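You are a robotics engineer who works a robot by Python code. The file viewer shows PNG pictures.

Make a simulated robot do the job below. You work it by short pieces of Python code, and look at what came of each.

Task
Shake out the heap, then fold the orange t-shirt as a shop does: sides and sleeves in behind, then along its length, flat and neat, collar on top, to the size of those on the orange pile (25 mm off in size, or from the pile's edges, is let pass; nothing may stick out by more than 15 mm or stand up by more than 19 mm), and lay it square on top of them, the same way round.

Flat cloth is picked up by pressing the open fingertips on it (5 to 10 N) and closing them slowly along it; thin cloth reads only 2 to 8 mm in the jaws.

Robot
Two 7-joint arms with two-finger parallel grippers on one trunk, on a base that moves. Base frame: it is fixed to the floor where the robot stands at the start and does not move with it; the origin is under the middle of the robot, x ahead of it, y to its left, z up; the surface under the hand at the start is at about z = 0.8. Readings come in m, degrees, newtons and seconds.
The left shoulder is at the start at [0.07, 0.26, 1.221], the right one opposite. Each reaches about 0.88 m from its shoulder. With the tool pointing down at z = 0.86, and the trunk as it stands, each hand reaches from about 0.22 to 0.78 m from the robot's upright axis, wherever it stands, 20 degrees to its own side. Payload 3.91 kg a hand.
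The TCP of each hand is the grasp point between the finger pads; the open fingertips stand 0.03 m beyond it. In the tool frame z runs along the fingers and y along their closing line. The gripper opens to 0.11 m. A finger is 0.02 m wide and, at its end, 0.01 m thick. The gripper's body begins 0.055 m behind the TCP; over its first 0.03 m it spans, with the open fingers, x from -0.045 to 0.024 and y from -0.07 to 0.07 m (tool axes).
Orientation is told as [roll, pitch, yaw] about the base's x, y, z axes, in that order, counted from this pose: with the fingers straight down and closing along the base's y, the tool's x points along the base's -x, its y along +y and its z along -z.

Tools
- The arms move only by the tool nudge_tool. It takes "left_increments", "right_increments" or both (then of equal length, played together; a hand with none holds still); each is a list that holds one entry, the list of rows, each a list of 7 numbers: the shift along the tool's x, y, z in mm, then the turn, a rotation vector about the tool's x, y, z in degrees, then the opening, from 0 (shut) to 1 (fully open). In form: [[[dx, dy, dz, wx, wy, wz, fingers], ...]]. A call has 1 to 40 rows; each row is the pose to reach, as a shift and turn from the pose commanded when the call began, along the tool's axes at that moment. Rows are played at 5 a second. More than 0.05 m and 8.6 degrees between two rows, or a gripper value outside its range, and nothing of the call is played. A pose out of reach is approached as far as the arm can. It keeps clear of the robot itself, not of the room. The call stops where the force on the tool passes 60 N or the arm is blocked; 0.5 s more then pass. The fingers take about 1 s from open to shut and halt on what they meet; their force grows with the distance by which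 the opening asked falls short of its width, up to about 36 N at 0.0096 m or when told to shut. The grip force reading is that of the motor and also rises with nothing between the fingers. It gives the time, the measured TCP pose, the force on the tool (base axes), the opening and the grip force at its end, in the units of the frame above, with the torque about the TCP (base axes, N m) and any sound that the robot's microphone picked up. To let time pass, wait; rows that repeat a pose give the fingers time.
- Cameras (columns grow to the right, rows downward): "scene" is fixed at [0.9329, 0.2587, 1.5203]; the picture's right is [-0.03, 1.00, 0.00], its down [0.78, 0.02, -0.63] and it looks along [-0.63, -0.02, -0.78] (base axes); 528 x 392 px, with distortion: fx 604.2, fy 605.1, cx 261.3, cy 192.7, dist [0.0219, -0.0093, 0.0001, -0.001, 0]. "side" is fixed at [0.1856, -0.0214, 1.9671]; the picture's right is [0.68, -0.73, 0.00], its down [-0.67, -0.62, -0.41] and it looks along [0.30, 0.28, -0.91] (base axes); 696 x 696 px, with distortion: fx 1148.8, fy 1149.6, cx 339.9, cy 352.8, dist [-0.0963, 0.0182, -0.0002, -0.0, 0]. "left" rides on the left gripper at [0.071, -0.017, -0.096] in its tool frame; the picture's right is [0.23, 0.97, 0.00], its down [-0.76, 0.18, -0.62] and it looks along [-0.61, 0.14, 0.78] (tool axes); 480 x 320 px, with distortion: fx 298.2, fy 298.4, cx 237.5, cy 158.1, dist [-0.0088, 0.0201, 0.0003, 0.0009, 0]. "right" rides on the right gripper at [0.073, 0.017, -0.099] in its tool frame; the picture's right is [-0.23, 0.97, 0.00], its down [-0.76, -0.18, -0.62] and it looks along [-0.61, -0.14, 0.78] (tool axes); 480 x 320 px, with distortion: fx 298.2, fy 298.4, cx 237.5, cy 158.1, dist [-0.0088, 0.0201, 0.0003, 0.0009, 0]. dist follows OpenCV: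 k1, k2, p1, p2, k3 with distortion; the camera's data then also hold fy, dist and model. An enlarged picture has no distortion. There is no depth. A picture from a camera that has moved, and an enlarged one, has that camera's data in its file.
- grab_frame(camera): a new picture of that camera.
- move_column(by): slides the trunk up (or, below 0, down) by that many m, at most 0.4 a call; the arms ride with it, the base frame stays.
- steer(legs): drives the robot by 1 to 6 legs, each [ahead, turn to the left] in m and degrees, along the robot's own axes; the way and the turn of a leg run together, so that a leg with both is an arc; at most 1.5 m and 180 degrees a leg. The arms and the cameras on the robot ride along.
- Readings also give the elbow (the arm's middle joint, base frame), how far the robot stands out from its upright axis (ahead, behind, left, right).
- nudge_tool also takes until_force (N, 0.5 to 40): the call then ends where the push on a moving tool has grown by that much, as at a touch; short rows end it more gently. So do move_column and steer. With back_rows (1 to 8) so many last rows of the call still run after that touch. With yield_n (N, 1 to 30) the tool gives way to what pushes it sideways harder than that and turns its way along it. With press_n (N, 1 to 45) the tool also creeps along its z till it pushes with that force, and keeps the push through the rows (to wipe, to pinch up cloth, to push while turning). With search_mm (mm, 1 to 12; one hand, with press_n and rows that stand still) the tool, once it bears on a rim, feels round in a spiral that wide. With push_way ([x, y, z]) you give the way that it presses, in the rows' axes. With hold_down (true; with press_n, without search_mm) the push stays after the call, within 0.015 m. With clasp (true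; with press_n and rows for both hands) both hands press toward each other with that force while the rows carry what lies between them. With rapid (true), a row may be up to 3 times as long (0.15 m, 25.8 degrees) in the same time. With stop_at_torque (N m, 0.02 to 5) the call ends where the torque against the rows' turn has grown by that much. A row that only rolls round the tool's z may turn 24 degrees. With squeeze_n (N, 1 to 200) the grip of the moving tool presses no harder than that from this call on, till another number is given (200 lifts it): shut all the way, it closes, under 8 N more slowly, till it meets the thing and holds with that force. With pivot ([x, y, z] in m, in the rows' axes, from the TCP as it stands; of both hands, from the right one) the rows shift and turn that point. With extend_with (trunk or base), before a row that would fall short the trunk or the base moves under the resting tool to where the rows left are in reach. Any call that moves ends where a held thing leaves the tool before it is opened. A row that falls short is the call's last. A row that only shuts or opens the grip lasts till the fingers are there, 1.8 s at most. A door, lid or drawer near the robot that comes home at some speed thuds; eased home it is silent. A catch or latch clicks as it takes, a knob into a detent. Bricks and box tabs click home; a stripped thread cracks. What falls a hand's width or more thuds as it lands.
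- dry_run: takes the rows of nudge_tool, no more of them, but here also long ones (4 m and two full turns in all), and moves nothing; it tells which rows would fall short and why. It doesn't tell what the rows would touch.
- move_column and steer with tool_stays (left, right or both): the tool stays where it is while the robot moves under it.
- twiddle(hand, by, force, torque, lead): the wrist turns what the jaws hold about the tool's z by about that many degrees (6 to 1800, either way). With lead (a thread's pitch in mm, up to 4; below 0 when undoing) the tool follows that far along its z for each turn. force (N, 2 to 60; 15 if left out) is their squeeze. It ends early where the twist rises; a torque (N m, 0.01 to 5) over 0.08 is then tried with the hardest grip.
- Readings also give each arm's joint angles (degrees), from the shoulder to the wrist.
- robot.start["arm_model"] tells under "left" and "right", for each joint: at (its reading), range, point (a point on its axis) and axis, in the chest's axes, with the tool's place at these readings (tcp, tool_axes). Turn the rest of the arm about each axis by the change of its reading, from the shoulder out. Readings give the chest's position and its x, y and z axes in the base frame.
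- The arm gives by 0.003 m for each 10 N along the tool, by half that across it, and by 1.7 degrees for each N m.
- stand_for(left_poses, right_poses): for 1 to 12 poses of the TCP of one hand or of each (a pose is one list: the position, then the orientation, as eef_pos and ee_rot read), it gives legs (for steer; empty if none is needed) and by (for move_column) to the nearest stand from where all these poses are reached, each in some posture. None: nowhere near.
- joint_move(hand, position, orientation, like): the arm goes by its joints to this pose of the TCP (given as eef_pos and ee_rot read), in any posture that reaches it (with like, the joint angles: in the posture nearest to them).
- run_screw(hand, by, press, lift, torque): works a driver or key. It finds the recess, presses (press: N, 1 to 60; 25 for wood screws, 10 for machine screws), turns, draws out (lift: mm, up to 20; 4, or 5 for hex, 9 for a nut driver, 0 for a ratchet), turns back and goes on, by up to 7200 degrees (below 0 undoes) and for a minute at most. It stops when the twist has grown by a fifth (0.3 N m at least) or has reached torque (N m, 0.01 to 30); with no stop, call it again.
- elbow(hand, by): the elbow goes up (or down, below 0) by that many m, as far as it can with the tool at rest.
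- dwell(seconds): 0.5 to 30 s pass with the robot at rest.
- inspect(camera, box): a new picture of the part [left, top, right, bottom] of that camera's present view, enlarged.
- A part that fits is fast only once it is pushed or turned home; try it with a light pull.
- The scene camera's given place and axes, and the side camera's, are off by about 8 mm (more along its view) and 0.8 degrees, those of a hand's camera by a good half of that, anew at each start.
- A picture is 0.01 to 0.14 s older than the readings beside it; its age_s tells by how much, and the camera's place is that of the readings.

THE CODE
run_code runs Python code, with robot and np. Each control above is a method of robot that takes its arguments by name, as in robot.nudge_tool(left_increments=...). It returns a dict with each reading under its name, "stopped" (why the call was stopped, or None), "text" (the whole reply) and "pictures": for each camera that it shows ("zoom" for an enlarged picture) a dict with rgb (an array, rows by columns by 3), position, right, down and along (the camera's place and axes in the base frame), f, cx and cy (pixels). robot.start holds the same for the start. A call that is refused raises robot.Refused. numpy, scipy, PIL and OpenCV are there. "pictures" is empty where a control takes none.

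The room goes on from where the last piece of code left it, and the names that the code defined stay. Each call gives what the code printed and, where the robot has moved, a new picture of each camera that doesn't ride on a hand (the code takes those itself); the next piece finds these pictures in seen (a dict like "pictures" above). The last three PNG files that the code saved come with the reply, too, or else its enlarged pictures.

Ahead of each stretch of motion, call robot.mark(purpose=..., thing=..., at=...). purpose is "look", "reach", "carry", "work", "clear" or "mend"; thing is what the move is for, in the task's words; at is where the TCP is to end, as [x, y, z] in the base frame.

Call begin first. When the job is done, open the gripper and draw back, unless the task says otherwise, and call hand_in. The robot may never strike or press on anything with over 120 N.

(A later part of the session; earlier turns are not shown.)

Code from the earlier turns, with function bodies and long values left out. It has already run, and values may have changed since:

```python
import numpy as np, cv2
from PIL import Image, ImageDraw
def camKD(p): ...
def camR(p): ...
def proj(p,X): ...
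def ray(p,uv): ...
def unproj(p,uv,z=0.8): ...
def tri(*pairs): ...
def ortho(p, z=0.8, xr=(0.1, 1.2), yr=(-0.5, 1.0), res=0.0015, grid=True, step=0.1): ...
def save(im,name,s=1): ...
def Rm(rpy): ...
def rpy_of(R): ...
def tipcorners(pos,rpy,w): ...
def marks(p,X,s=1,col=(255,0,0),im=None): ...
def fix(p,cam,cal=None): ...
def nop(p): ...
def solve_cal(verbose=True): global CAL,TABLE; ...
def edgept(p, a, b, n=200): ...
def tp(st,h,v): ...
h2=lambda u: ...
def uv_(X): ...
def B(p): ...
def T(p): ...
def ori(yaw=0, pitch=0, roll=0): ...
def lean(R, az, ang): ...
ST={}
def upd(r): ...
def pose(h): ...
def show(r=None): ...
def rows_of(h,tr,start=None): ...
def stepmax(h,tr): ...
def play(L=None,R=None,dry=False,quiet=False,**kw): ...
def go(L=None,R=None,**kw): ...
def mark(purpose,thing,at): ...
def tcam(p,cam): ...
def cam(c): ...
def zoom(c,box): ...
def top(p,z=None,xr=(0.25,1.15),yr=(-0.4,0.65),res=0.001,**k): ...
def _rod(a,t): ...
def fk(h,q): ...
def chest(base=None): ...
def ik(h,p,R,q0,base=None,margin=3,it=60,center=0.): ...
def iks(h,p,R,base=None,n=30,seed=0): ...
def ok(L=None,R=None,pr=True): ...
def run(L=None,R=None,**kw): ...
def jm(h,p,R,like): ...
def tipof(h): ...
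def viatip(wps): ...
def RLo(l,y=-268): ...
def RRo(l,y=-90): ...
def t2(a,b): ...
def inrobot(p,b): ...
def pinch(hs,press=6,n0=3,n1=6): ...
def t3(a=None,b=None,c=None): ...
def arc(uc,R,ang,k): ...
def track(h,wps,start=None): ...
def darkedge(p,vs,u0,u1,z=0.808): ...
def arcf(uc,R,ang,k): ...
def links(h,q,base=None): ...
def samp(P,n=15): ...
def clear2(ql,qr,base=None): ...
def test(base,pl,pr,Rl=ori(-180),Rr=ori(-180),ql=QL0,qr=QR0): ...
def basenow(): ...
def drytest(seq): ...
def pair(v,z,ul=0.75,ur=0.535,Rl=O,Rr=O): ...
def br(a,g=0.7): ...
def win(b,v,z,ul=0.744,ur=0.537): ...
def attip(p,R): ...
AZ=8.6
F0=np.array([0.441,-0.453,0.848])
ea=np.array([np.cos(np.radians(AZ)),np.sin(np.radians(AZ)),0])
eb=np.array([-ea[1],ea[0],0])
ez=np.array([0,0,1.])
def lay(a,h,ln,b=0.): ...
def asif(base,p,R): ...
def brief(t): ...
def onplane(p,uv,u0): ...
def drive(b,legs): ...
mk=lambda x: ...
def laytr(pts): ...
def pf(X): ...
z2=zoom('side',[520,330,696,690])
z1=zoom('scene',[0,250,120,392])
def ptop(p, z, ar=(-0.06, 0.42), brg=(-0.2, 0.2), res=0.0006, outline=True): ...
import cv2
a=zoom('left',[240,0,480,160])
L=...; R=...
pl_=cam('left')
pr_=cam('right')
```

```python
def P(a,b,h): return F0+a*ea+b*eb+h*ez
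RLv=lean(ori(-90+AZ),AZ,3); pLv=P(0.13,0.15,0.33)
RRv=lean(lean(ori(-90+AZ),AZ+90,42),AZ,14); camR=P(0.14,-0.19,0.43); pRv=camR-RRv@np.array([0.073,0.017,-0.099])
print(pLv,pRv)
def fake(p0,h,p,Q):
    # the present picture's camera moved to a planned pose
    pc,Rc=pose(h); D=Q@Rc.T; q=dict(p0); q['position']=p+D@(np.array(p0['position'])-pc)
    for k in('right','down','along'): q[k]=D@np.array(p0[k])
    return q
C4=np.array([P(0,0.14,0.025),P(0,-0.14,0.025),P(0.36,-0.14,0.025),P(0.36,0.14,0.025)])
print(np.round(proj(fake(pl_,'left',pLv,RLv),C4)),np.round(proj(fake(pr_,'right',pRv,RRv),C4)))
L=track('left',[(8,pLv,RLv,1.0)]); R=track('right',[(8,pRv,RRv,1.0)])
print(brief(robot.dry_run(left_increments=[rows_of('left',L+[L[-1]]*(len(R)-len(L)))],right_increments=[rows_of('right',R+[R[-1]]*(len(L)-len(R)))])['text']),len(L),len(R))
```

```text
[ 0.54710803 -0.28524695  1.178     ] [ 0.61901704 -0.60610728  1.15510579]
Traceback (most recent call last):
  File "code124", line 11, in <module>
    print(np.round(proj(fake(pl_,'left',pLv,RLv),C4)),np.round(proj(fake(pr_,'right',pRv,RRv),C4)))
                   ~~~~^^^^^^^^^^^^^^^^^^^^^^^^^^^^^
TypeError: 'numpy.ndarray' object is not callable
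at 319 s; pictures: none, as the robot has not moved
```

```python
src=open('/workdir/runs/start0/helpers.py').read()
import ast
for node in ast.parse(src).body:
    if isinstance(node,ast.FunctionDef):
        if not callable(globals().get(node.name)):
            print('restore',node.name); exec(ast.get_source_segment(src,node),globals())
print([n.name for n in ast.parse(src).body if isinstance(n,ast.FunctionDef)])
print(np.round(proj(fake(pl_,'left',pLv,RLv),C4)),np.round(proj(fake(pr_,'right',pRv,RRv),C4)))
L=track('left',[(8,pLv,RLv,1.0)]); R=track('right',[(8,pRv,RRv,1.0)])
print(brief(robot.dry_run(left_increments=[rows_of('left',L+[L[-1]]*(len(R)-len(L)))],right_increments=[rows_of('right',R+[R[-1]]*(len(L)-len(R)))])['text']),len(L),len(R))
```

```text
restore camR
['camKD', 'camR', 'proj', 'ray', 'unproj', 'tri', 'ortho', 'save', 'Rm', 'rpy_of', 'tipcorners', 'marks', 'fix', 'nop', 'solve_cal', 'edgept', 'B', 'T', 'ori', 'lean', 'upd', 'pose', 'show', 'track', 'rows_of', 'stepmax', 'play', 'go', 'mark', 'tcam', 'cam', 'zoom', 'top', '_rod', 'fk', 'chest', 'ik', 'iks', 'ok', 'run', 'track']
[[120. -17.]
 [122. 163.]
 [313. 188.]
 [389.  47.]] [[ 75. -31.]
 [102. 166.]
 [358. 126.]
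 [321. -55.]]
every row is in reach 8 8
at 319 s; pictures: scene, side
```

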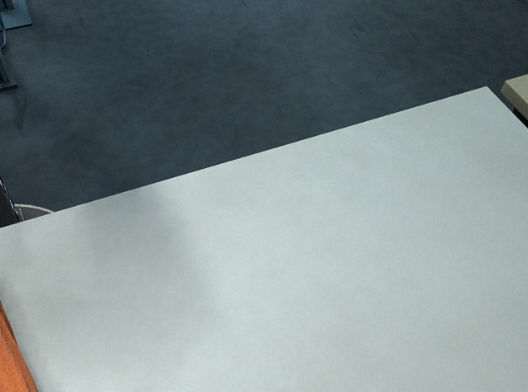

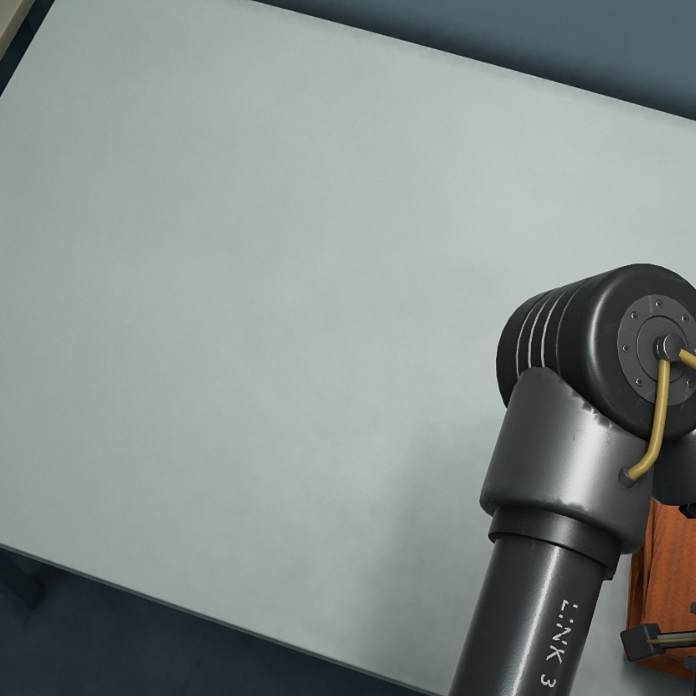

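```python
pLv=P(0.14,0.19,0.37)
RRv=lean(lean(ori(-90+AZ),AZ+90,47),AZ,12); cR=P(0.15,-0.17,0.48); pRv=cR-RRv@np.array([0.073,0.017,-0.099])
print(np.round(proj(fake(pl_,'left',pLv,RLv),C4)).tolist(),np.round(proj(fake(pr_,'right',pRv,RRv),C4)).tolist())
L=track('left',[(9,pLv,RLv,1.0)]); R=track('right',[(9,pRv,RRv,1.0)])
mark('look','folded orange t-shirt on the pile',pLv)
r=run(L,R)
pl_=cam('left'); pr_=cam('right')
VL=zoom('left',[90,0,400,206]); VR=zoom('right',[70,0,380,206])
Image.fromarray(br(np.hstack([VL['rgb'],VR['rgb']]),0.85)).resize((1920,640),Image.BICUBIC).save('o.png')
Image.fromarray(np.hstack([ptop(VL,0.875),ptop(VR,0.875)])).save('t.png')
```

```text
[[120.0, 9.0], [122.0, 164.0], [297.0, 188.0], [359.0, 63.0]] [[109.0, 36.0], [125.0, 205.0], [356.0, 170.0], [320.0, 10.0]]
stopped: None
left [ 0.5506 -0.2452  1.2188] ypr [-81.2  -0.1   3.1] w 0.11 gf 0.0 F [ 0.2 -0.1 -0.2] elb [ 0.38 -0.06  1.53] q [125.8, 16.6, -116.6, 99.7, -69.0, 28.0, 85.2]
right [ 0.6196 -0.575   1.2054] ypr [-68.5 -45.6  17.4] w 0.11 gf 0.0 F [ 1.  -0.8  0.7] elb [ 0.41 -0.92  1.39] q [105.3, 47.7, -102.8, 97.9, -40.7, 31.7, -122.7]
t 322.0 base [ 0.03 -0.43] 4.2 chest z 1.3241
at 322 s; pictures: scene, side, o.png, t.png
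```

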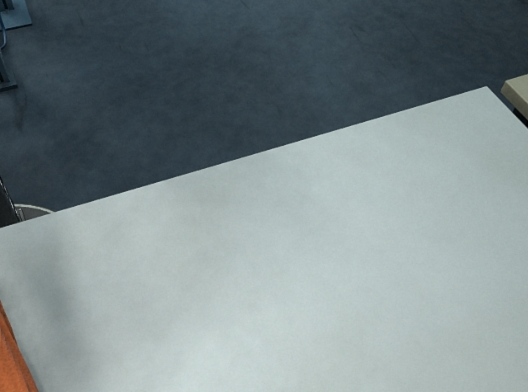

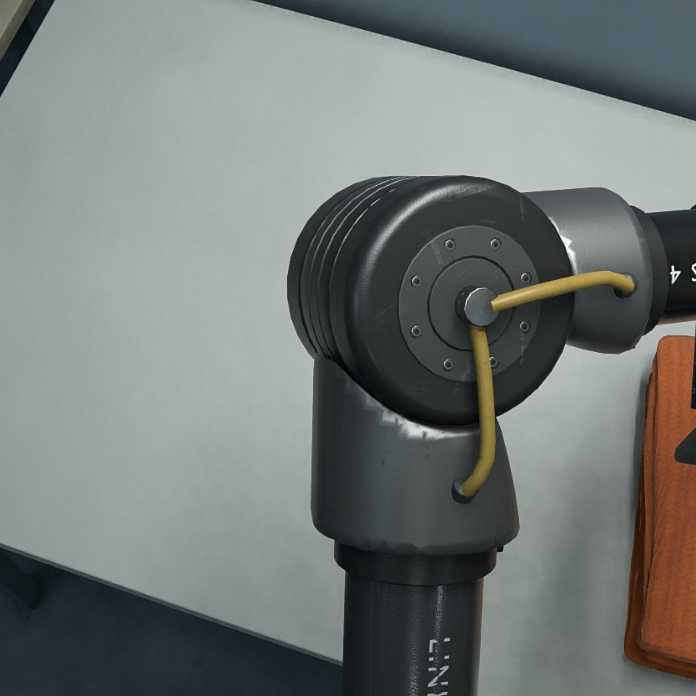

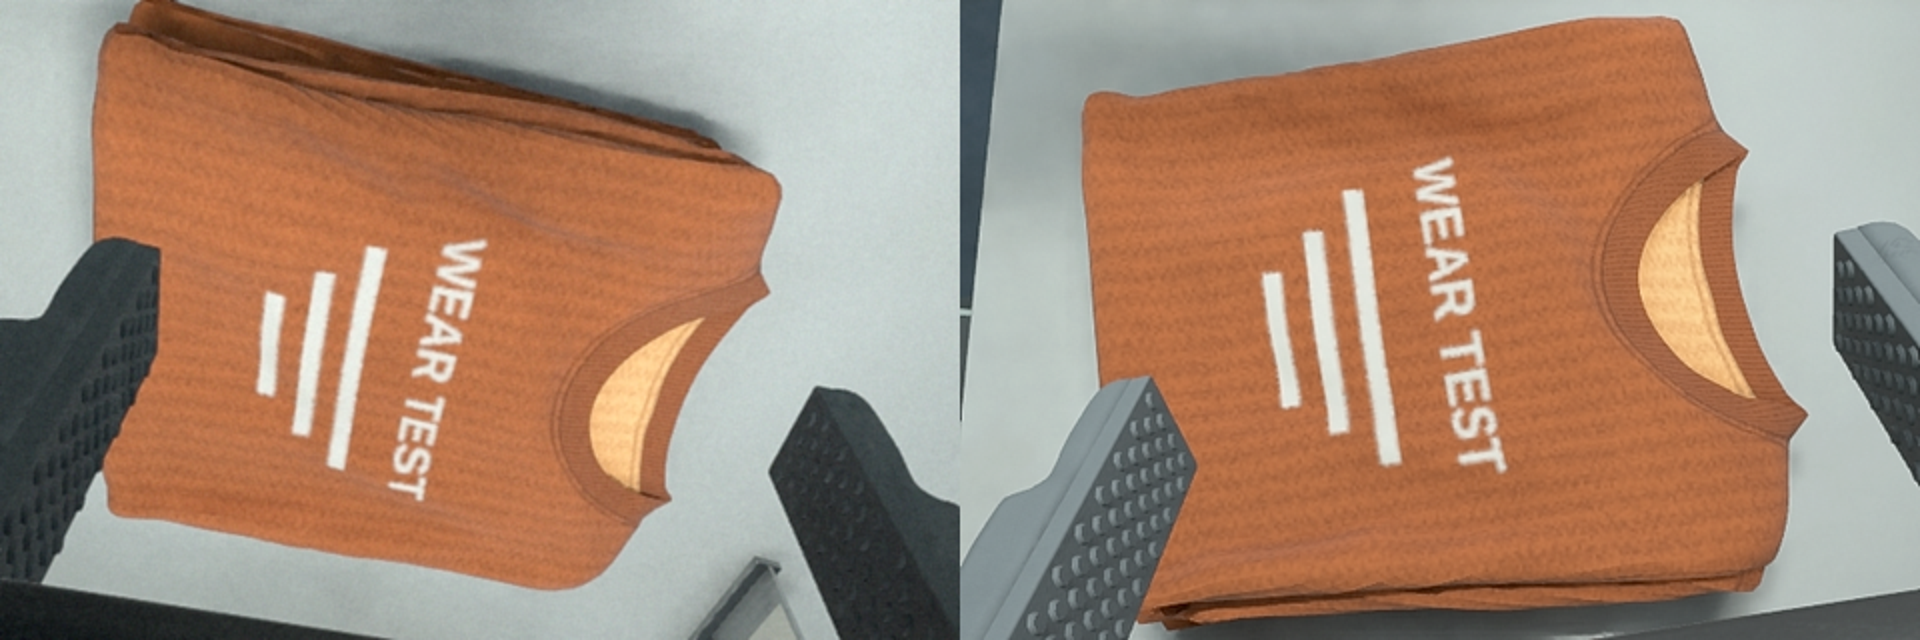

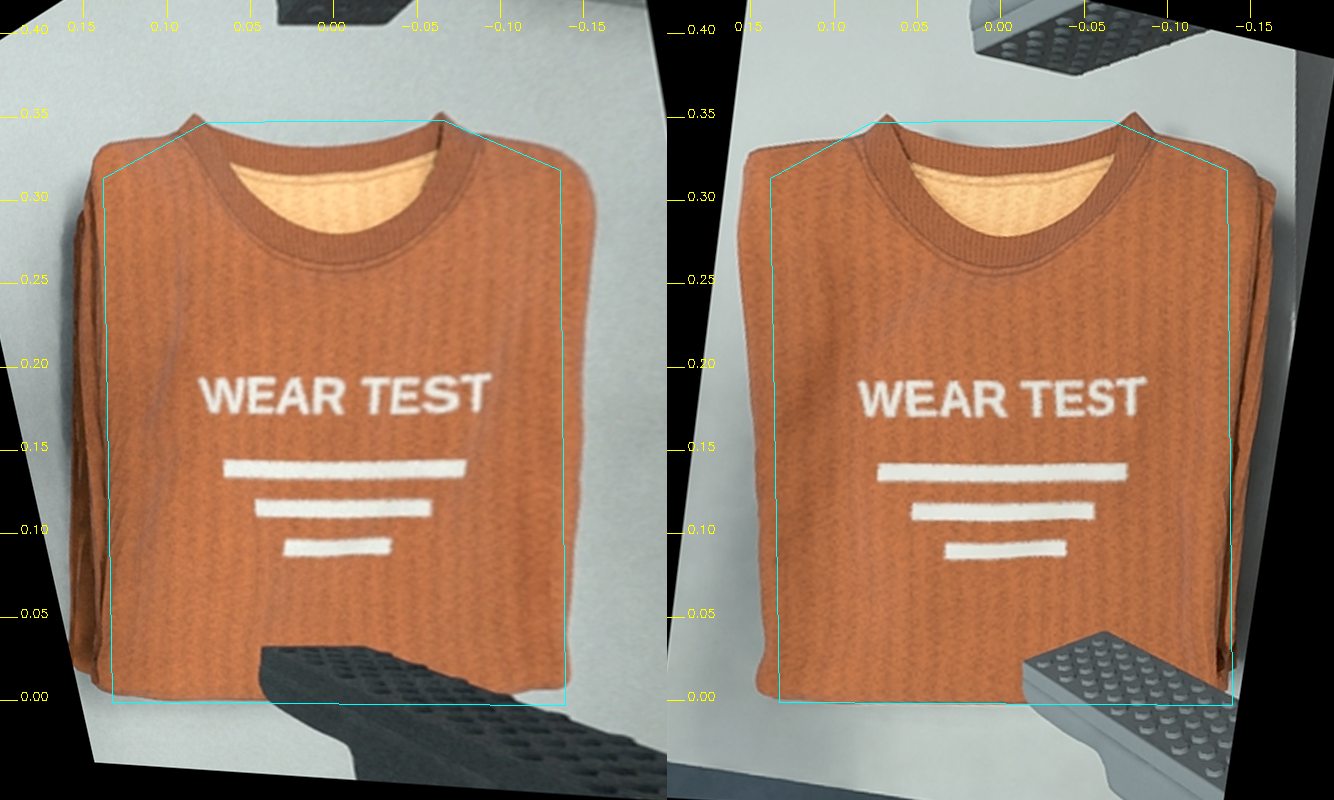

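```python
from scipy.ndimage import gaussian_filter, uniform_filter, median_filter
def tiles(c,boxes): return [zoom(c,b) for b in boxes]
def warp(ts,z,A,Bb):
    aa,bb=np.meshgrid(A,Bb,indexing='ij'); X=F0[None]+aa.reshape(-1,1)*ea+bb.reshape(-1,1)*eb; X[:,2]=z if np.isscalar(z) else z.ravel()
    acc=np.zeros(aa.shape,np.float32); w=np.zeros(aa.shape,np.float32)
    for p in ts:
        uv=np.asarray(proj(p,X),np.float32).reshape(*aa.shape,2); H,W=p['rgb'].shape[:2]
        if 'hp' not in p:
            g=np.log(p['rgb'][...,:2].astype(np.float32).mean(2)+10); p['hp']=(gaussian_filter(g,0.8)-gaussian_filter(g,6)).astype(np.float32)
        m=np.clip(np.minimum(np.minimum(uv[...,0],W-1-uv[...,0]),np.minimum(uv[...,1],H-1-uv[...,1]))/10,0,1)
        acc+=m*cv2.remap(p['hp'],uv[...,0],uv[...,1],cv2.INTER_LINEAR); w+=m
    return acc/np.maximum(w,1e-3),w>0
def stereo(TL,TR,res=0.001,zs=np.arange(0.845,0.915,0.001),sg=5):
    A=np.arange(0.37,-0.02,-res); Bb=np.arange(0.18,-0.18,-res); S=[]
    for z in zs:
        a,ma=warp(TL,z,A,Bb); b,mb=warp(TR,z,A,Bb); a=np.clip(a,-0.05,0.05); b=np.clip(b,-0.05,0.05)
        n=gaussian_filter(a*b,sg)/np.sqrt(gaussian_filter(a*a,sg)*gaussian_filter(b*b,sg)+1e-12); S.append(n*(ma&mb))
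    S=np.array(S); S2=gaussian_filter(S,(0.7,2,2)); return A,Bb,zs[S2.argmax(0)],S2.max(0)
def grid(x0,y0,x1,y1,nx,ny,ov=8):
    xs=np.linspace(x0,x1,nx+1); ys=np.linspace(y0,y1,ny+1)
    return [[max(0,xs[i]-ov),max(0,ys[j]-ov),min(480,xs[i+1]+ov),min(320,ys[j+1]+ov)] for i in range(nx) for j in range(ny)]
TL=tiles('left',grid(110,0,360,200,2,2)); TR=tiles('right',grid(100,0,355,205,2,2))
A_,B_,Z_,C_=stereo(TL,TR)
def showz(A,Bb,Z,C,name,thr=0.35):
    im=cv2.applyColorMap(np.clip((Z-0.855)/0.05*255,0,255).astype(np.uint8),cv2.COLORMAP_JET)[...,::-1].copy(); im[C<thr]=0
    im=cv2.resize(im,None,fx=2.5,fy=2.5,interpolation=cv2.INTER_NEAREST)
    for a in np.arange(0.015,0.35,0.025):
        for b in np.arange(-0.14,0.145,0.02):
            i=np.argmin(abs(A-a)); j=np.argmin(abs(Bb-b))
            if C[i,j]>thr: cv2.putText(im,f'{(Z[i,j]-0.8)*1000:.0f}',(int(j*2.5)-10,int(i*2.5)+5),0,0.5,(255,255,255),2); cv2.putText(im,f'{(Z[i,j]-0.8)*1000:.0f}',(int(j*2.5)-10,int(i*2.5)+5),0,0.5,(0,0,0),1)
    Image.fromarray(im).save(name)
showz(A_,B_,Z_,C_,'t.png')
```

```text
at 322 s; pictures: t.png
```

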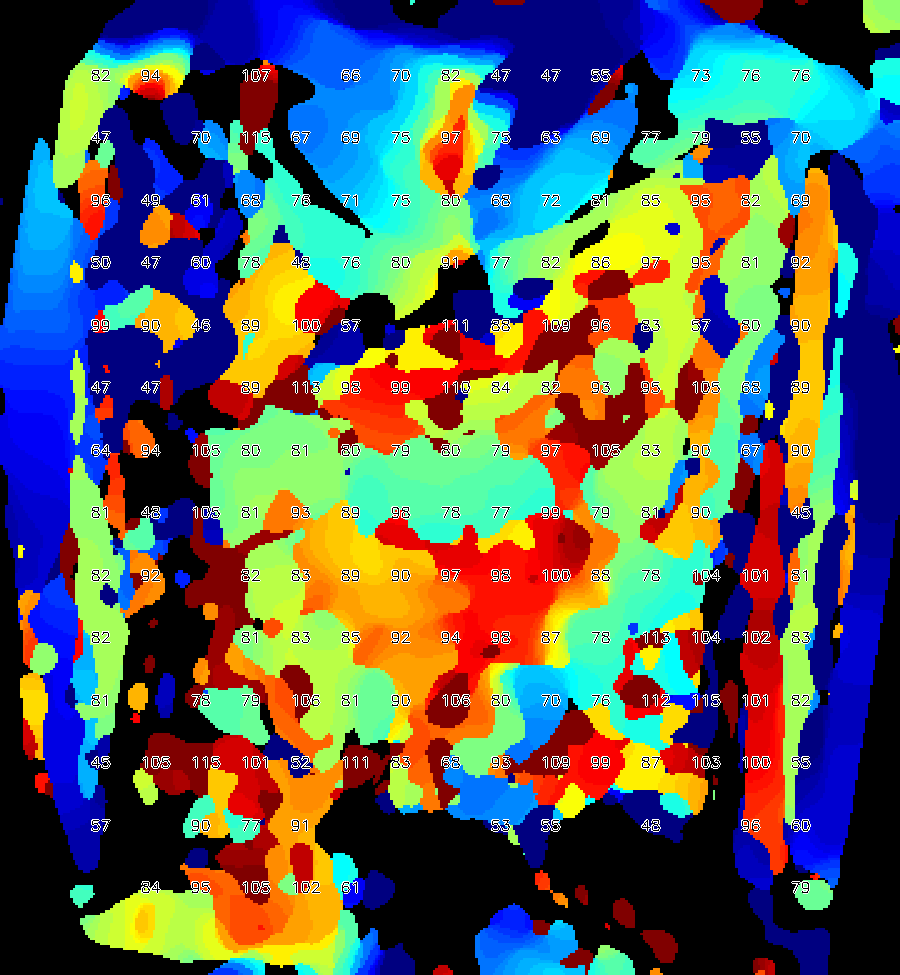

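```python
def ncc0(a,b): a=a-a.mean(); b=b-b.mean(); return (a*b).sum()/np.sqrt((a*a).sum()*(b*b).sum())
def patchfit(TL,TR,a0,b0,hw=0.018,res=0.0006,zs=np.arange(0.855,0.91,0.0007),das=np.arange(-0.0048,0.0049,0.0006)):
    A=np.arange(a0+hw,a0-hw,-res); Bb=np.arange(b0+hw*0.6,b0-hw*0.6,-res); n=len(das)//2
    A2=A[0]+n*res-res*np.arange(len(A)+2*n); best=(-1,0,0)
    for z in zs:
        a,_=warp(TL,z,A,Bb); b,_=warp(TR,z,A2,Bb)
        m=cv2.matchTemplate(np.clip(b,-.06,.06),np.clip(a,-.06,.06),cv2.TM_CCOEFF_NORMED)[:,0]; k=m.argmax()
        if m[k]>best[0]: best=(round(float(m[k]),2),round(z,4),round((n-k)*res,4))
    return best
for a0 in (0.30,0.24,0.183,0.115,0.06):
    print(a0,[patchfit(TL,TR,a0,b0) for b0 in (0.11,0.06,0.0,-0.06,-0.11)])
```

```text
0.3 [(0.41, np.float64(0.89), np.float64(-0.0024)), (0.29, np.float64(0.8704), np.float64(0.0048)), (0.84, np.float64(0.8795), np.float64(-0.0012)), (0.57, np.float64(0.8669), np.float64(0.0048)), (0.74, np.float64(0.8823), np.float64(-0.0018))]
0.24 [(0.79, np.float64(0.8893), np.float64(-0.0018)), (0.5, np.float64(0.8998), np.float64(0.0)), (0.61, np.float64(0.8872), np.float64(-0.0012)), (0.69, np.float64(0.883), np.float64(-0.0018)), (0.76, np.float64(0.8809), np.float64(-0.0018))]
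0.183 [(0.49, np.float64(0.8928), np.float64(-0.0018)), (0.87, np.float64(0.8809), np.float64(-0.0018)), (0.84, np.float64(0.8781), np.float64(-0.0018)), (0.73, np.float64(0.8774), np.float64(-0.0018)), (0.72, np.float64(0.8781), np.float64(-0.0018))]
0.115 [(0.25, np.float64(0.8795), np.float64(-0.0018)), (0.75, np.float64(0.8823), np.float64(-0.0018)), (0.98, np.float64(0.8767), np.float64(-0.0018)), (0.89, np.float64(0.8767), np.float64(-0.0018)), (0.24, np.float64(0.855), np.float64(0.0018))]
0.06 [(0.37, np.float64(0.8928), np.float64(-0.0018)), (0.63, np.float64(0.8802), np.float64(-0.0018)), (0.81, np.float64(0.8683), np.float64(-0.0018)), (0.69, np.float64(0.8746), np.float64(-0.0018)), (0.29, np.float64(0.9061), np.float64(0.003))]
at 322 s; pictures: none, as the robot has not moved
```

```python
def stereo(TL,TR,da=-0.0018,res=0.0008,zs=np.arange(0.850,0.915,0.0008),sg=6):
    A=np.arange(0.37,-0.02,-res); Bb=np.arange(0.18,-0.18,-res); S=[]
    for z in zs:
        a,ma=warp(TL,z,A,Bb); b,mb=warp(TR,z,A+da,Bb); a=np.clip(a,-0.04,0.04); b=np.clip(b,-0.04,0.04)
        # take out what is constant along the pile (the knit's ribs match anywhere)
        a=a-gaussian_filter(a,(6,0)); b=b-gaussian_filter(b,(6,0)); a=a-gaussian_filter(a,(0,6)); b=b-gaussian_filter(b,(0,6))
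        k=(sg*1.3,sg*0.6)
        n=gaussian_filter(a*b,k)/np.sqrt(gaussian_filter(a*a,k)*gaussian_filter(b*b,k)+1e-12); S.append(n*(ma&mb))
    S=np.clip(np.array(S),0,1); cost=1-S
    # semi-global smoothing
    tot=np.zeros_like(cost); P1,P2=0.06,1.5
    for ax in (1,2):
        for rev in (False,True):
            c=np.moveaxis(cost,ax,0); c=c[::-1] if rev else c; out=np.empty_like(c); prev=c[0]; out[0]=prev
            for i in range(1,len(c)):
                m=prev.min(0); up=np.vstack([prev[1:],prev[-1:]+9]); dn=np.vstack([prev[:1]+9,prev[:-1]])
                prev=c[i]+np.minimum(np.minimum(prev,np.minimum(up,dn)+P1),m+P2*4)-m; out[i]=prev
            out=out[::-1] if rev else out; tot+=np.moveaxis(out,0,ax)
    k=tot.argmin(0); return A,Bb,zs[k],np.take_along_axis(S,k[None],0)[0]
def showz(A,Bb,Z,C,name,thr=0.25,s=2):
    im=cv2.applyColorMap(np.clip((Z-0.855)/0.05*255,0,255).astype(np.uint8),cv2.COLORMAP_JET)[...,::-1].copy(); im[C<thr]//=3
    im=cv2.resize(im,None,fx=s,fy=s,interpolation=cv2.INTER_NEAREST)
    for a in np.arange(0.015,0.35,0.02):
        for b in np.arange(-0.14,0.145,0.02):
            i=np.argmin(abs(A-a)); j=np.argmin(abs(Bb-b))
            if C[i,j]>thr:
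                for col,t in(((255,255,255),3),((0,0,0),1)): cv2.putText(im,f'{(Z[i,j]-0.8)*1000:.0f}',(int(j*s)-10,int(i*s)+5),0,0.5,col,t)
    Image.fromarray(im).save(name)
A_,B_,Z_,C_=stereo(TL,TR); showz(A_,B_,Z_,C_,'t.png')
```

```text
at 322 s; pictures: t.png
```

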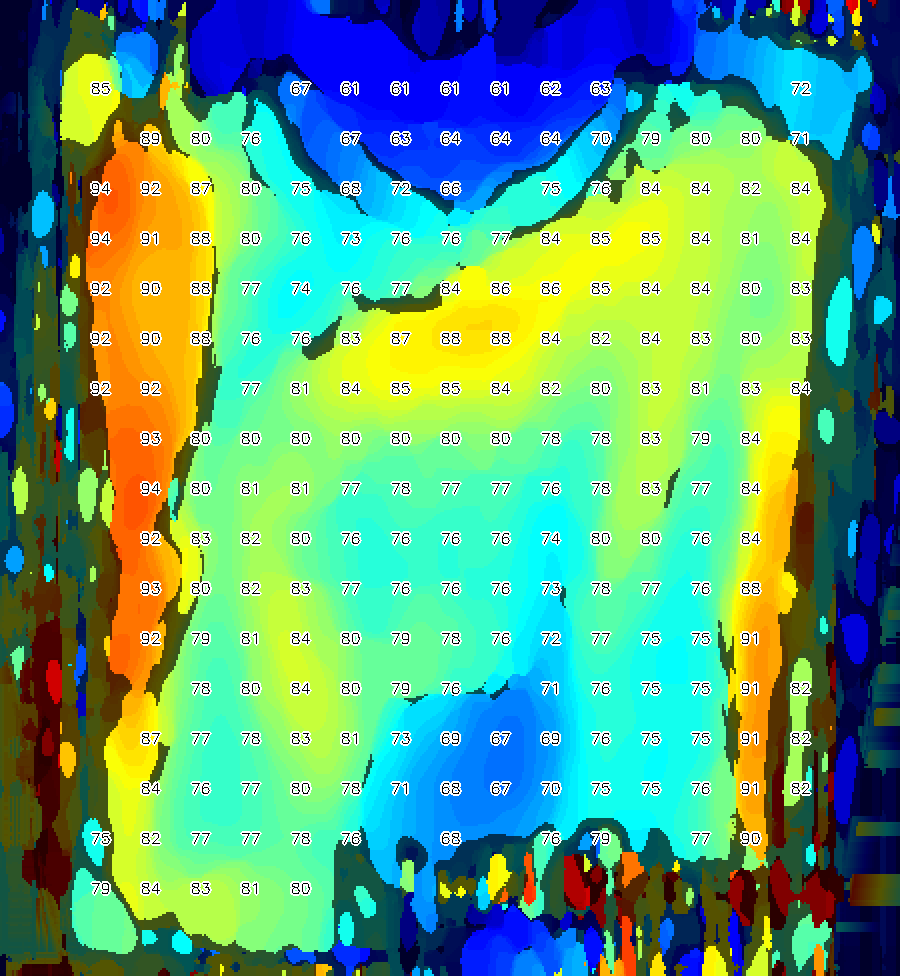

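```python
ZR=zoom('right',[230,130,350,215]); ZL=zoom('left',[240,15,360,95])
Image.fromarray(br(np.hstack([ZL['rgb'],ZR['rgb']]),0.8)).resize((1920,640),Image.BICUBIC).save('o.png')
ZS=zoom('side',[600,320,696,500]); ZR2=zoom('right',[120,150,260,215])
ims=[ptop(ZL,0.862,ar=(0.1,0.37),brg=(0.08,0.2),res=0.0003),ptop(ZS,0.862,ar=(0.1,0.37),brg=(0.08,0.2),res=0.0003),ptop(pc:=cam('scene'),0.862,ar=(0.1,0.37),brg=(0.08,0.2),res=0.0003),ptop(VR,0.862,ar=(0.1,0.37),brg=(-0.2,-0.08),res=0.0003)]
Image.fromarray(np.hstack(ims)).save('t.png')
print(pf(VL['position']),pf(VR['position']),pf(ZS['position']),pf(pc['position']))
```

```text
[[0.1099 0.2654 0.4744]] [[ 0.1496 -0.1707  0.4827]] [[-0.2225  0.3962  1.1209]] [[0.5555 0.2184 0.6863]]
at 322 s; pictures: o.png, t.png
```

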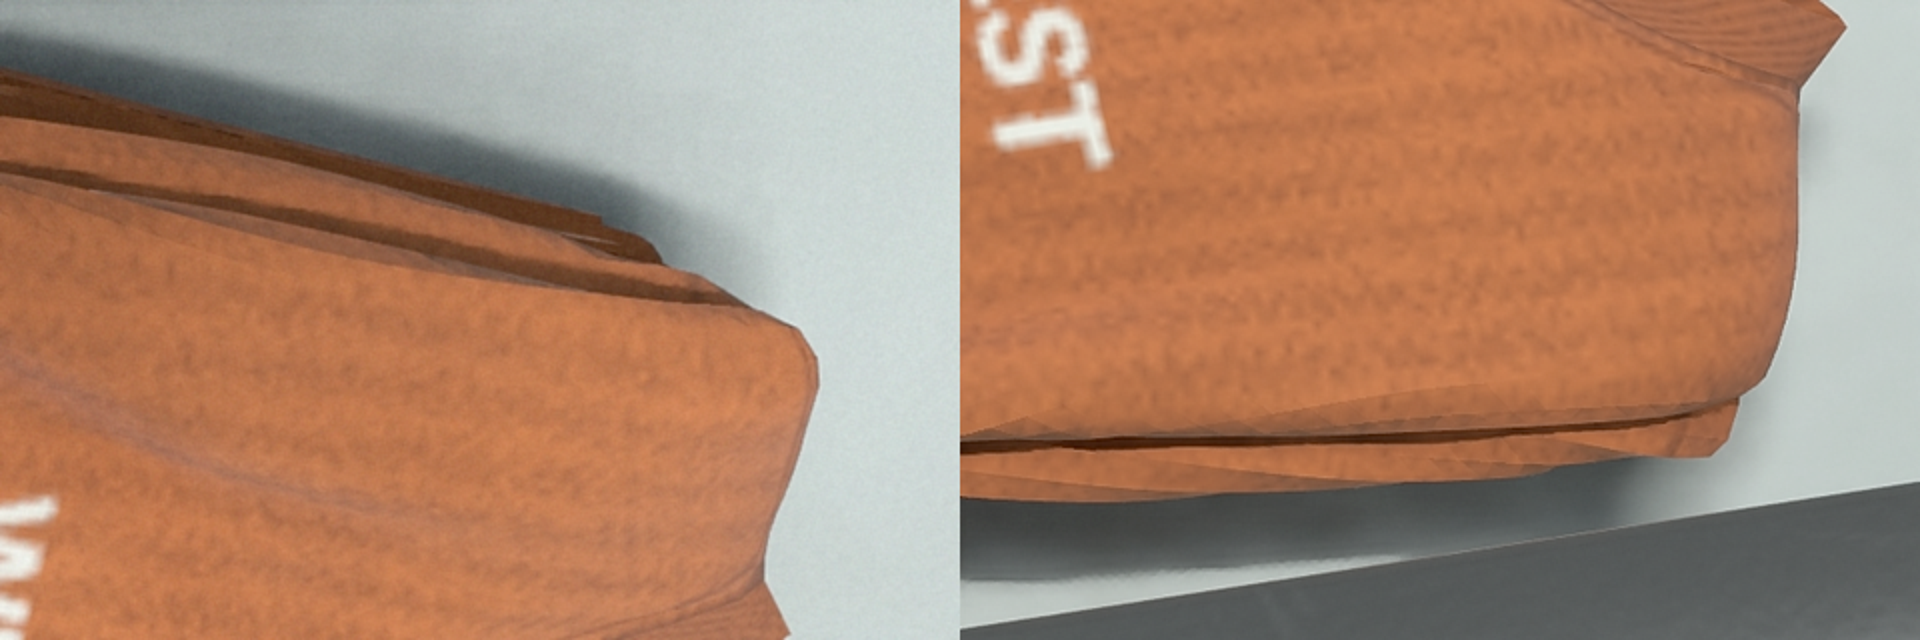

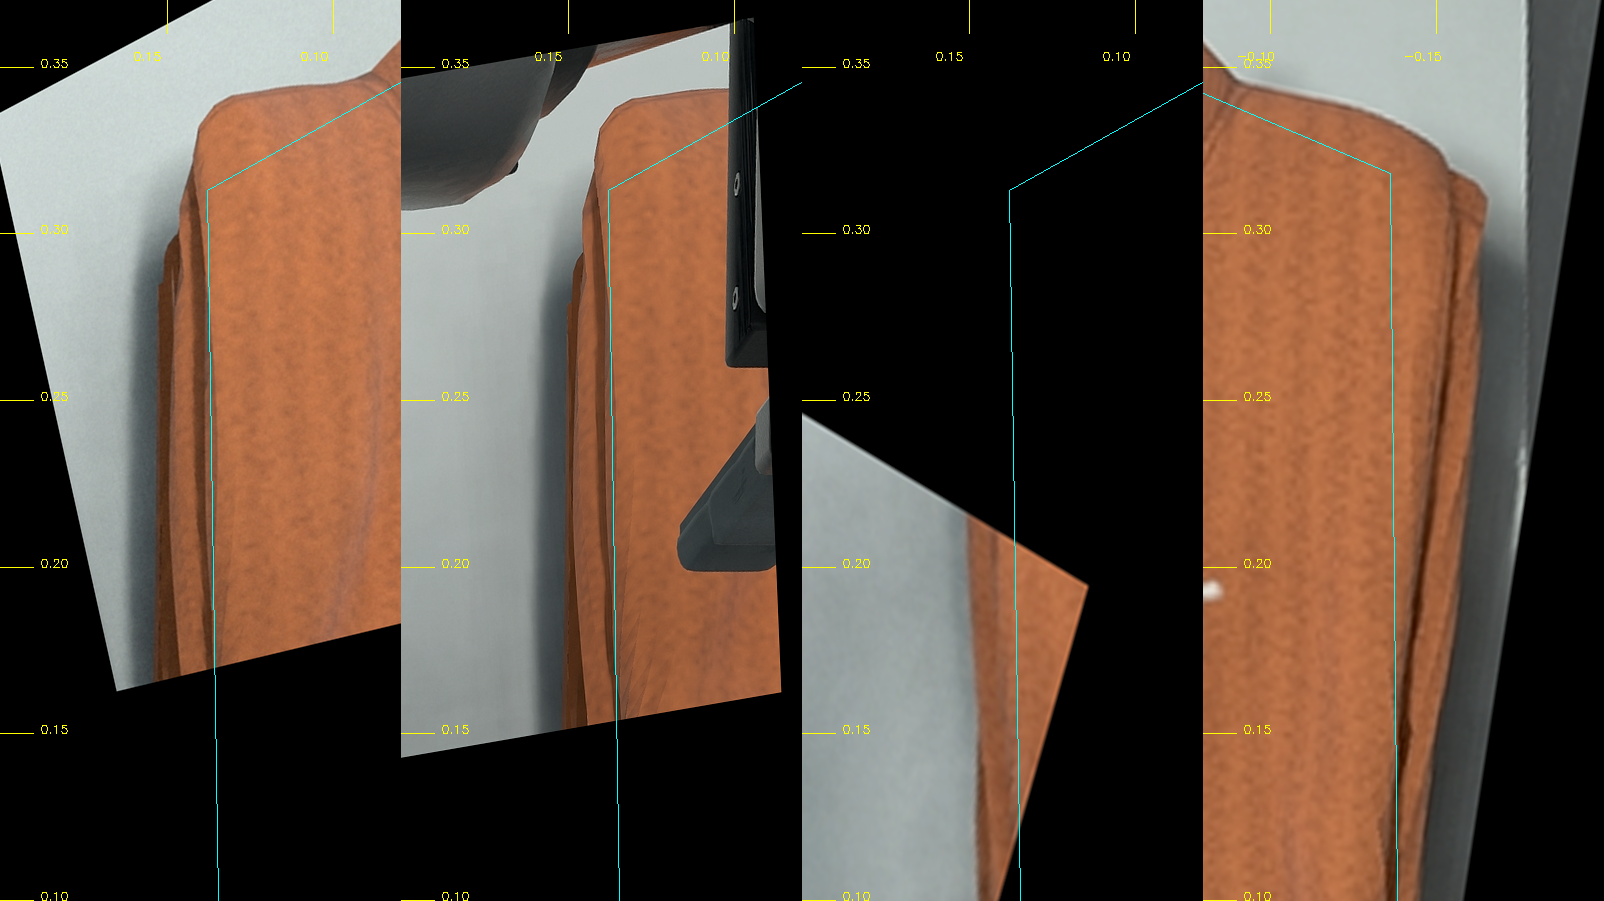

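```python
pl_=cam('left'); pr_=cam('right')
Image.fromarray(br(np.hstack([pl_['rgb'],pr_['rgb']]),0.8)).resize((1920,640),Image.BICUBIC).save('o.png')
print('sign near corner',pf(unproj(VL,(757/2,558/2),0.805)),unproj(VL,(757/2,558/2),0.805))
def tuckpose(a,b,z,g,ln=60,side=-1):
    # TCP for the lower fingertip's outer corner at (a,b,z); side -1: from the right
    Q=lean(ori(-180+AZ),AZ-90*side,ln); y=Q[:,1] if Q[2,1]<0 else -Q[:,1]
    X=P(a,b,0); X[2]=z; return X-Q[:,2]*0.03-y*(g*0.11/2+0.008),Q
for b in [(0.18,-0.42,4,1.22),(0.18,-0.42,4,1.32),(0.15,-0.42,4,1.22),(0.2,-0.42,4,1.25),(0.18,-0.41,10,1.25)]:
  for ln in (55,65):
    seq=[(*asif(b,*tuckpose(*q,0.5,ln)),0.5) for q in [(0.25,-0.22,0.98),(0.29,-0.2,0.87),(0.29,-0.10,0.857),(0.35,-0.10,0.862),(0.35,-0.12,0.95)]]
    q,e,el=ik('right',*tuckpose(0.29,-0.15,0.86,0.5,ln),ST['right_joint angles'],base=b,center=15,it=100)
    print(b,ln,brief(robot.dry_run(right_increments=[rows_of('right',seq)])['text']),q.round(0),round(e,3),el.round(2))
```

```text
sign near corner [[ 0.4818 -0.1602 -0.043 ]] [[ 0.94135525 -0.53931943  0.805     ]]
(0.18, -0.42, 4, 1.22) 55 every row is in reach [ 70.  43. -84.  82. -49.  33. -51.] 0.0 [ 0.57 -0.89  1.12]
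(0.18, -0.42, 4, 1.22) 65 every row is in reach [ 66.  43. -81.  77. -46.  42. -55.] 0.0 [ 0.56 -0.89  1.1 ]
(0.18, -0.42, 4, 1.32) 55 every row is in reach [ 62.  36. -84.  67. -48.  35. -64.] 0.0 [ 0.57 -0.85  1.17]
(0.18, -0.42, 4, 1.32) 65 every row is in reach [ 59.  35. -85.  59. -45.  48. -68.] 0.0 [ 0.56 -0.85  1.16]
(0.15, -0.42, 4, 1.22) 55 every row is in reach [ 73.  39. -87.  72. -50.  38. -54.] 0.0 [ 0.55 -0.86  1.13]
(0.15, -0.42, 4, 1.22) 65 every row is in reach [ 69.  39. -85.  67. -47.  48. -58.] 0.0 [ 0.55 -0.87  1.11]
(0.2, -0.42, 4, 1.25) 55 every row is in reach [ 65.  43. -82.  84. -48.  30. -53.] 0.0 [ 0.57 -0.89  1.13]
(0.2, -0.42, 4, 1.25) 65 every row is in reach [ 61.  44. -79.  78. -45.  40. -57.] 0.0 [ 0.56 -0.9   1.11]
(0.18, -0.41, 10, 1.25) 55 every row is in reach [ 63.  52. -79.  85. -47.  31. -54.] 0.0 [ 0.57 -0.89  1.14]
(0.18, -0.41, 10, 1.25) 65 every row is in reach [ 58.  52. -77.  79. -44.  42. -58.] 0.0 [ 0.56 -0.89  1.12]
at 322 s; pictures: scene, side, o.png
```

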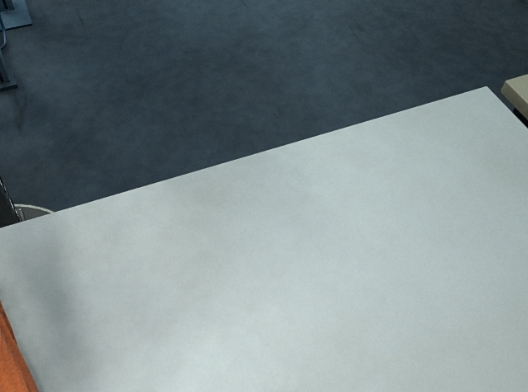

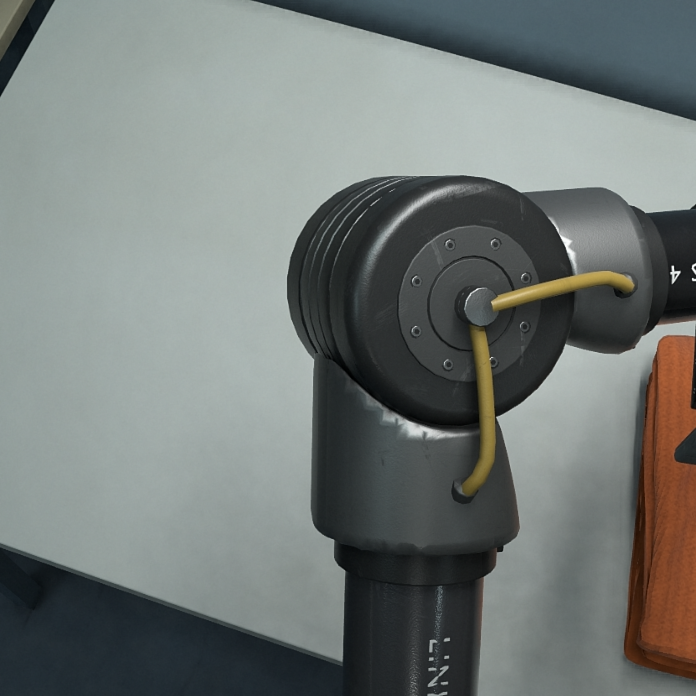

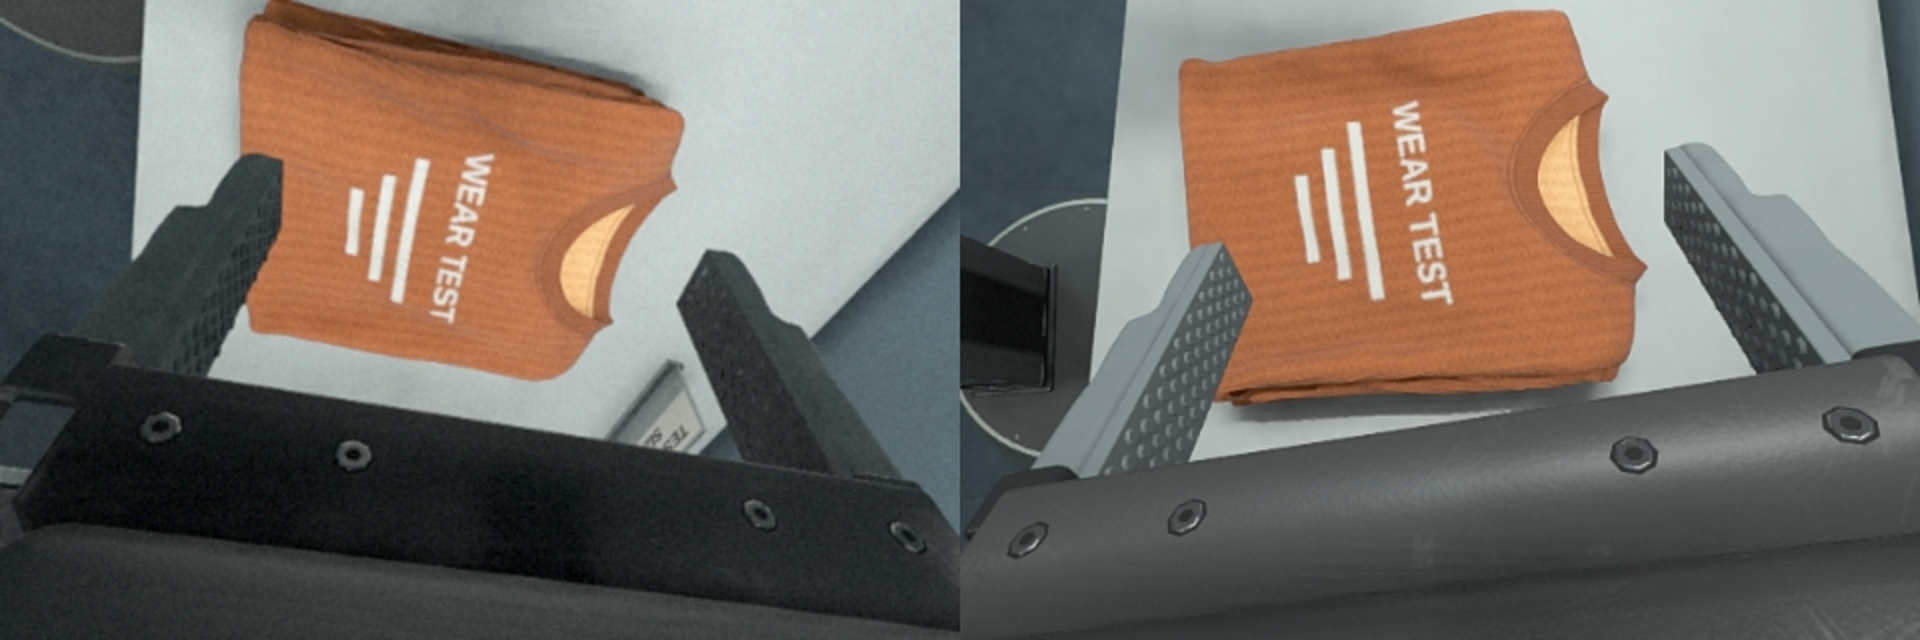

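```python
mark('mend','far right side fold of the orange t-shirt',tuckpose(0.285,-0.19,0.872,0.45)[0])
r=upd(robot.steer(legs=[[0.15,0]])); show(r)
p1,Q=tuckpose(0.27,-0.225,0.96,0.45); p2,_=tuckpose(0.285,-0.19,0.872,0.45)
R=track('right',[(10,p1,Q,0.5),(5,p2,Q,0.45)])
pL2=P(0.20,0.16,0.35); L=track('left',[(len(R),pL2,RLv,1.0)])
print(min(q[0][2] for q in R),len(R))
r=run(L,R)
pl_=cam('left'); pr_=cam('right')
Image.fromarray(br(np.hstack([pl_['rgb'],pr_['rgb']]),0.8)).resize((1920,640),Image.BICUBIC).save('o.png')
```

```text
stopped: None
left [ 0.6996 -0.2334  1.2189] ypr [-81.2  -0.1   3.1] w 0.11 gf 0.0 F [-0.1 -0.6 -0.4] elb [ 0.53 -0.05  1.53] q [125.8, 16.6, -116.6, 99.7, -69.0, 28.0, 85.2]
right [ 0.7684 -0.5634  1.2055] ypr [-68.8 -45.9  17.1] w 0.11 gf 0.2 F [ 1.  -0.7  0.7] elb [ 0.56 -0.91  1.39] q [105.2, 47.7, -102.7, 97.8, -40.6, 31.9, -122.5]
t 324.1 base [ 0.183 -0.42 ] 4.4 chest z 1.324
0.9153623319739403 18
stopped: None
left [ 0.6151 -0.2643  1.1974] ypr [-81.2  -0.1   3.1] w 0.11 gf 0.0 F [ 0.2 -0.2 -0.1] elb [ 0.53 -0.04  1.53] q [125.5, 17.7, -109.7, 119.7, -67.0, 22.2, 105.4]
right [ 0.7539 -0.6067  0.915 ] ypr [-171.4   -0.   -59.9] w 0.0488 gf 0.1 F [ 1.1 -0.4  0.5] elb [ 0.56 -0.87  1.19] q [65.1, 40.5, -95.6, 64.9, -37.1, 47.8, -61.0]
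t 329.1 base [ 0.183 -0.42 ] 4.4 chest z 1.3238
at 329 s; pictures: scene, side, o.png
```

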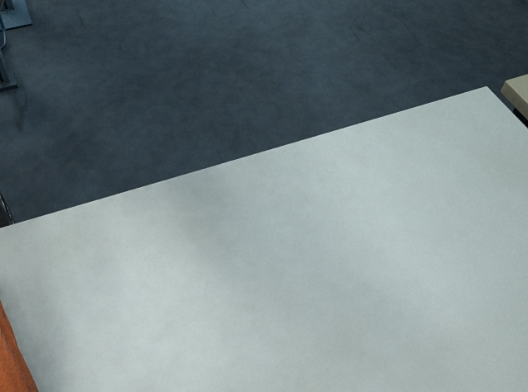

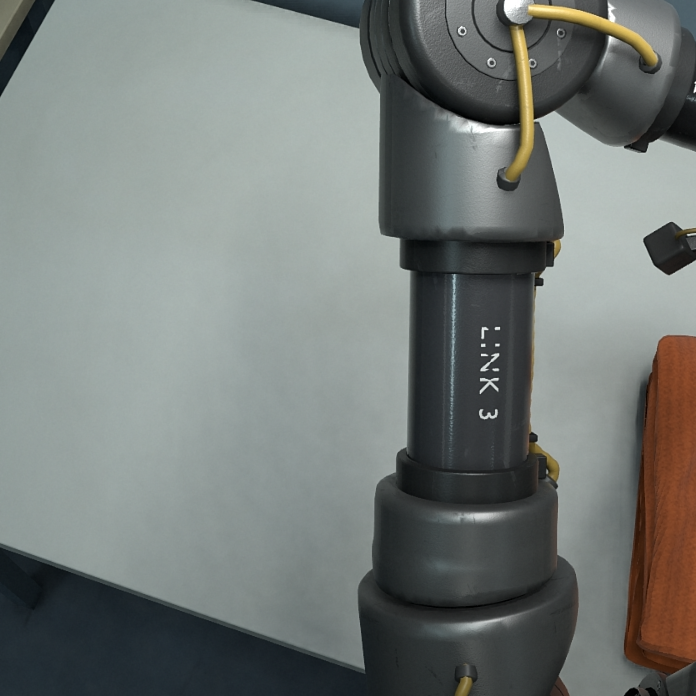

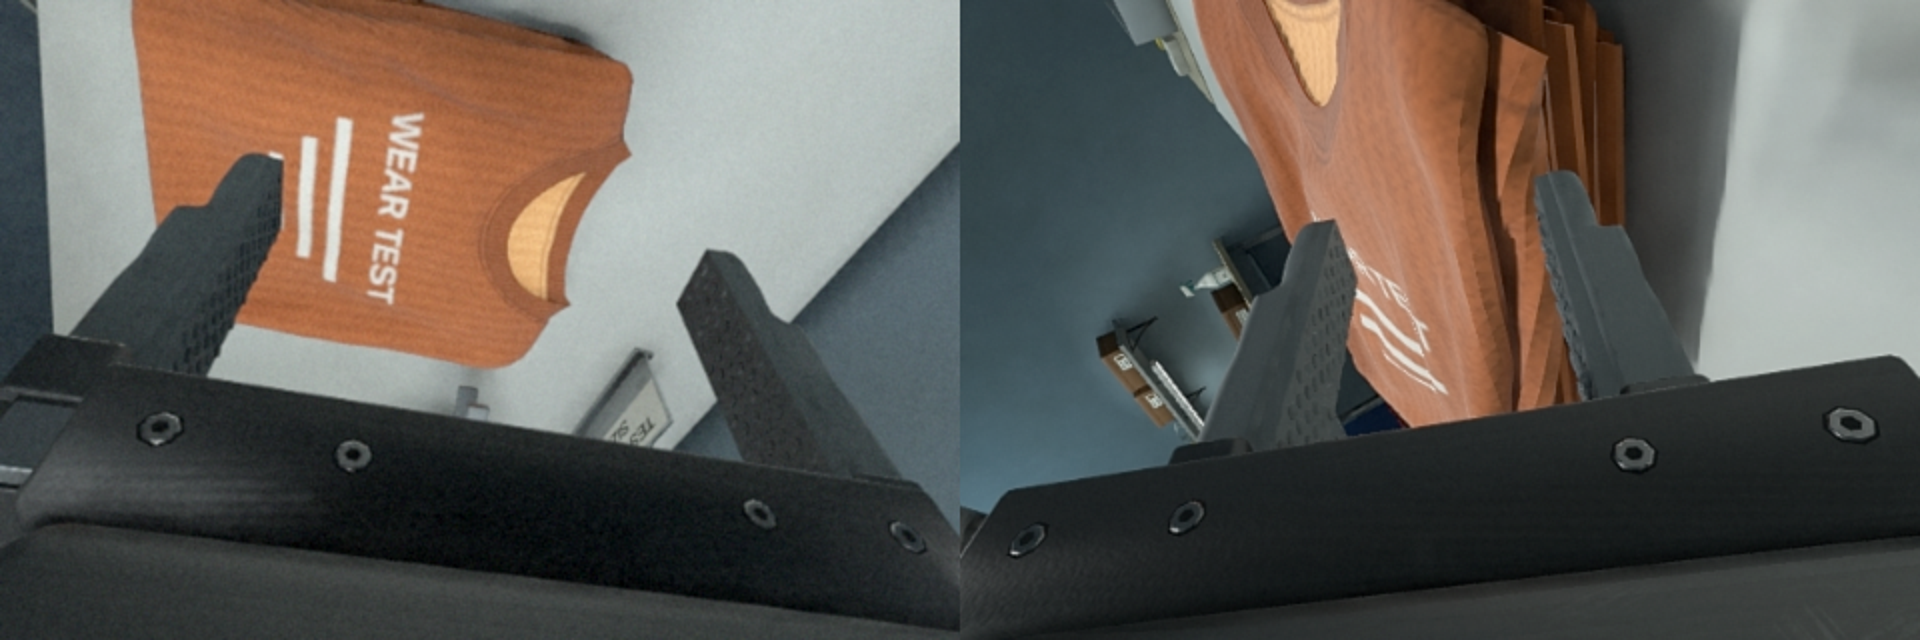

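```python
ZR=zoom('right',[200,0,360,140]); save(br(ZR['rgb'],0.75),'z1.png',2.5)
def pside(p,b,ar=(0.1,0.36),zr=(0.80,0.91),res=0.00025):
    A=np.arange(ar[0],ar[1],res); Z=np.arange(zr[1],zr[0],-res); zz,aa=np.meshgrid(Z,A,indexing='ij')
    X=F0[None]+aa.reshape(-1,1)*ea+b*eb; X[:,2]=zz.ravel()
    uv=np.asarray(proj(p,X),np.float32).reshape(*aa.shape,2); im=br(cv2.remap(p['rgb'],uv[...,0],uv[...,1],cv2.INTER_CUBIC),0.75).copy()
    for z in np.arange(zr[0],zr[1],0.01): y=int((zr[1]-z)/res); cv2.line(im,(0,y),(im.shape[1],y),(0,160,255),1); cv2.putText(im,f'{z:.2f}',(2,y-2),0,0.4,(255,255,0),1)
    for a in np.arange(ar[0],ar[1],0.02): x=int((a-ar[0])/res); cv2.putText(im,f'{a:.2f}',(x,12),0,0.4,(255,255,0),1)
    return im
print(pf(pr_['position']))
Image.fromarray(np.vstack([pside(pr_,b) for b in(-0.135,-0.152,-0.163)])).save('t.png')
```

```text
[[ 0.3631 -0.2957  0.1034]]
at 329 s; pictures: z1.png, t.png
```

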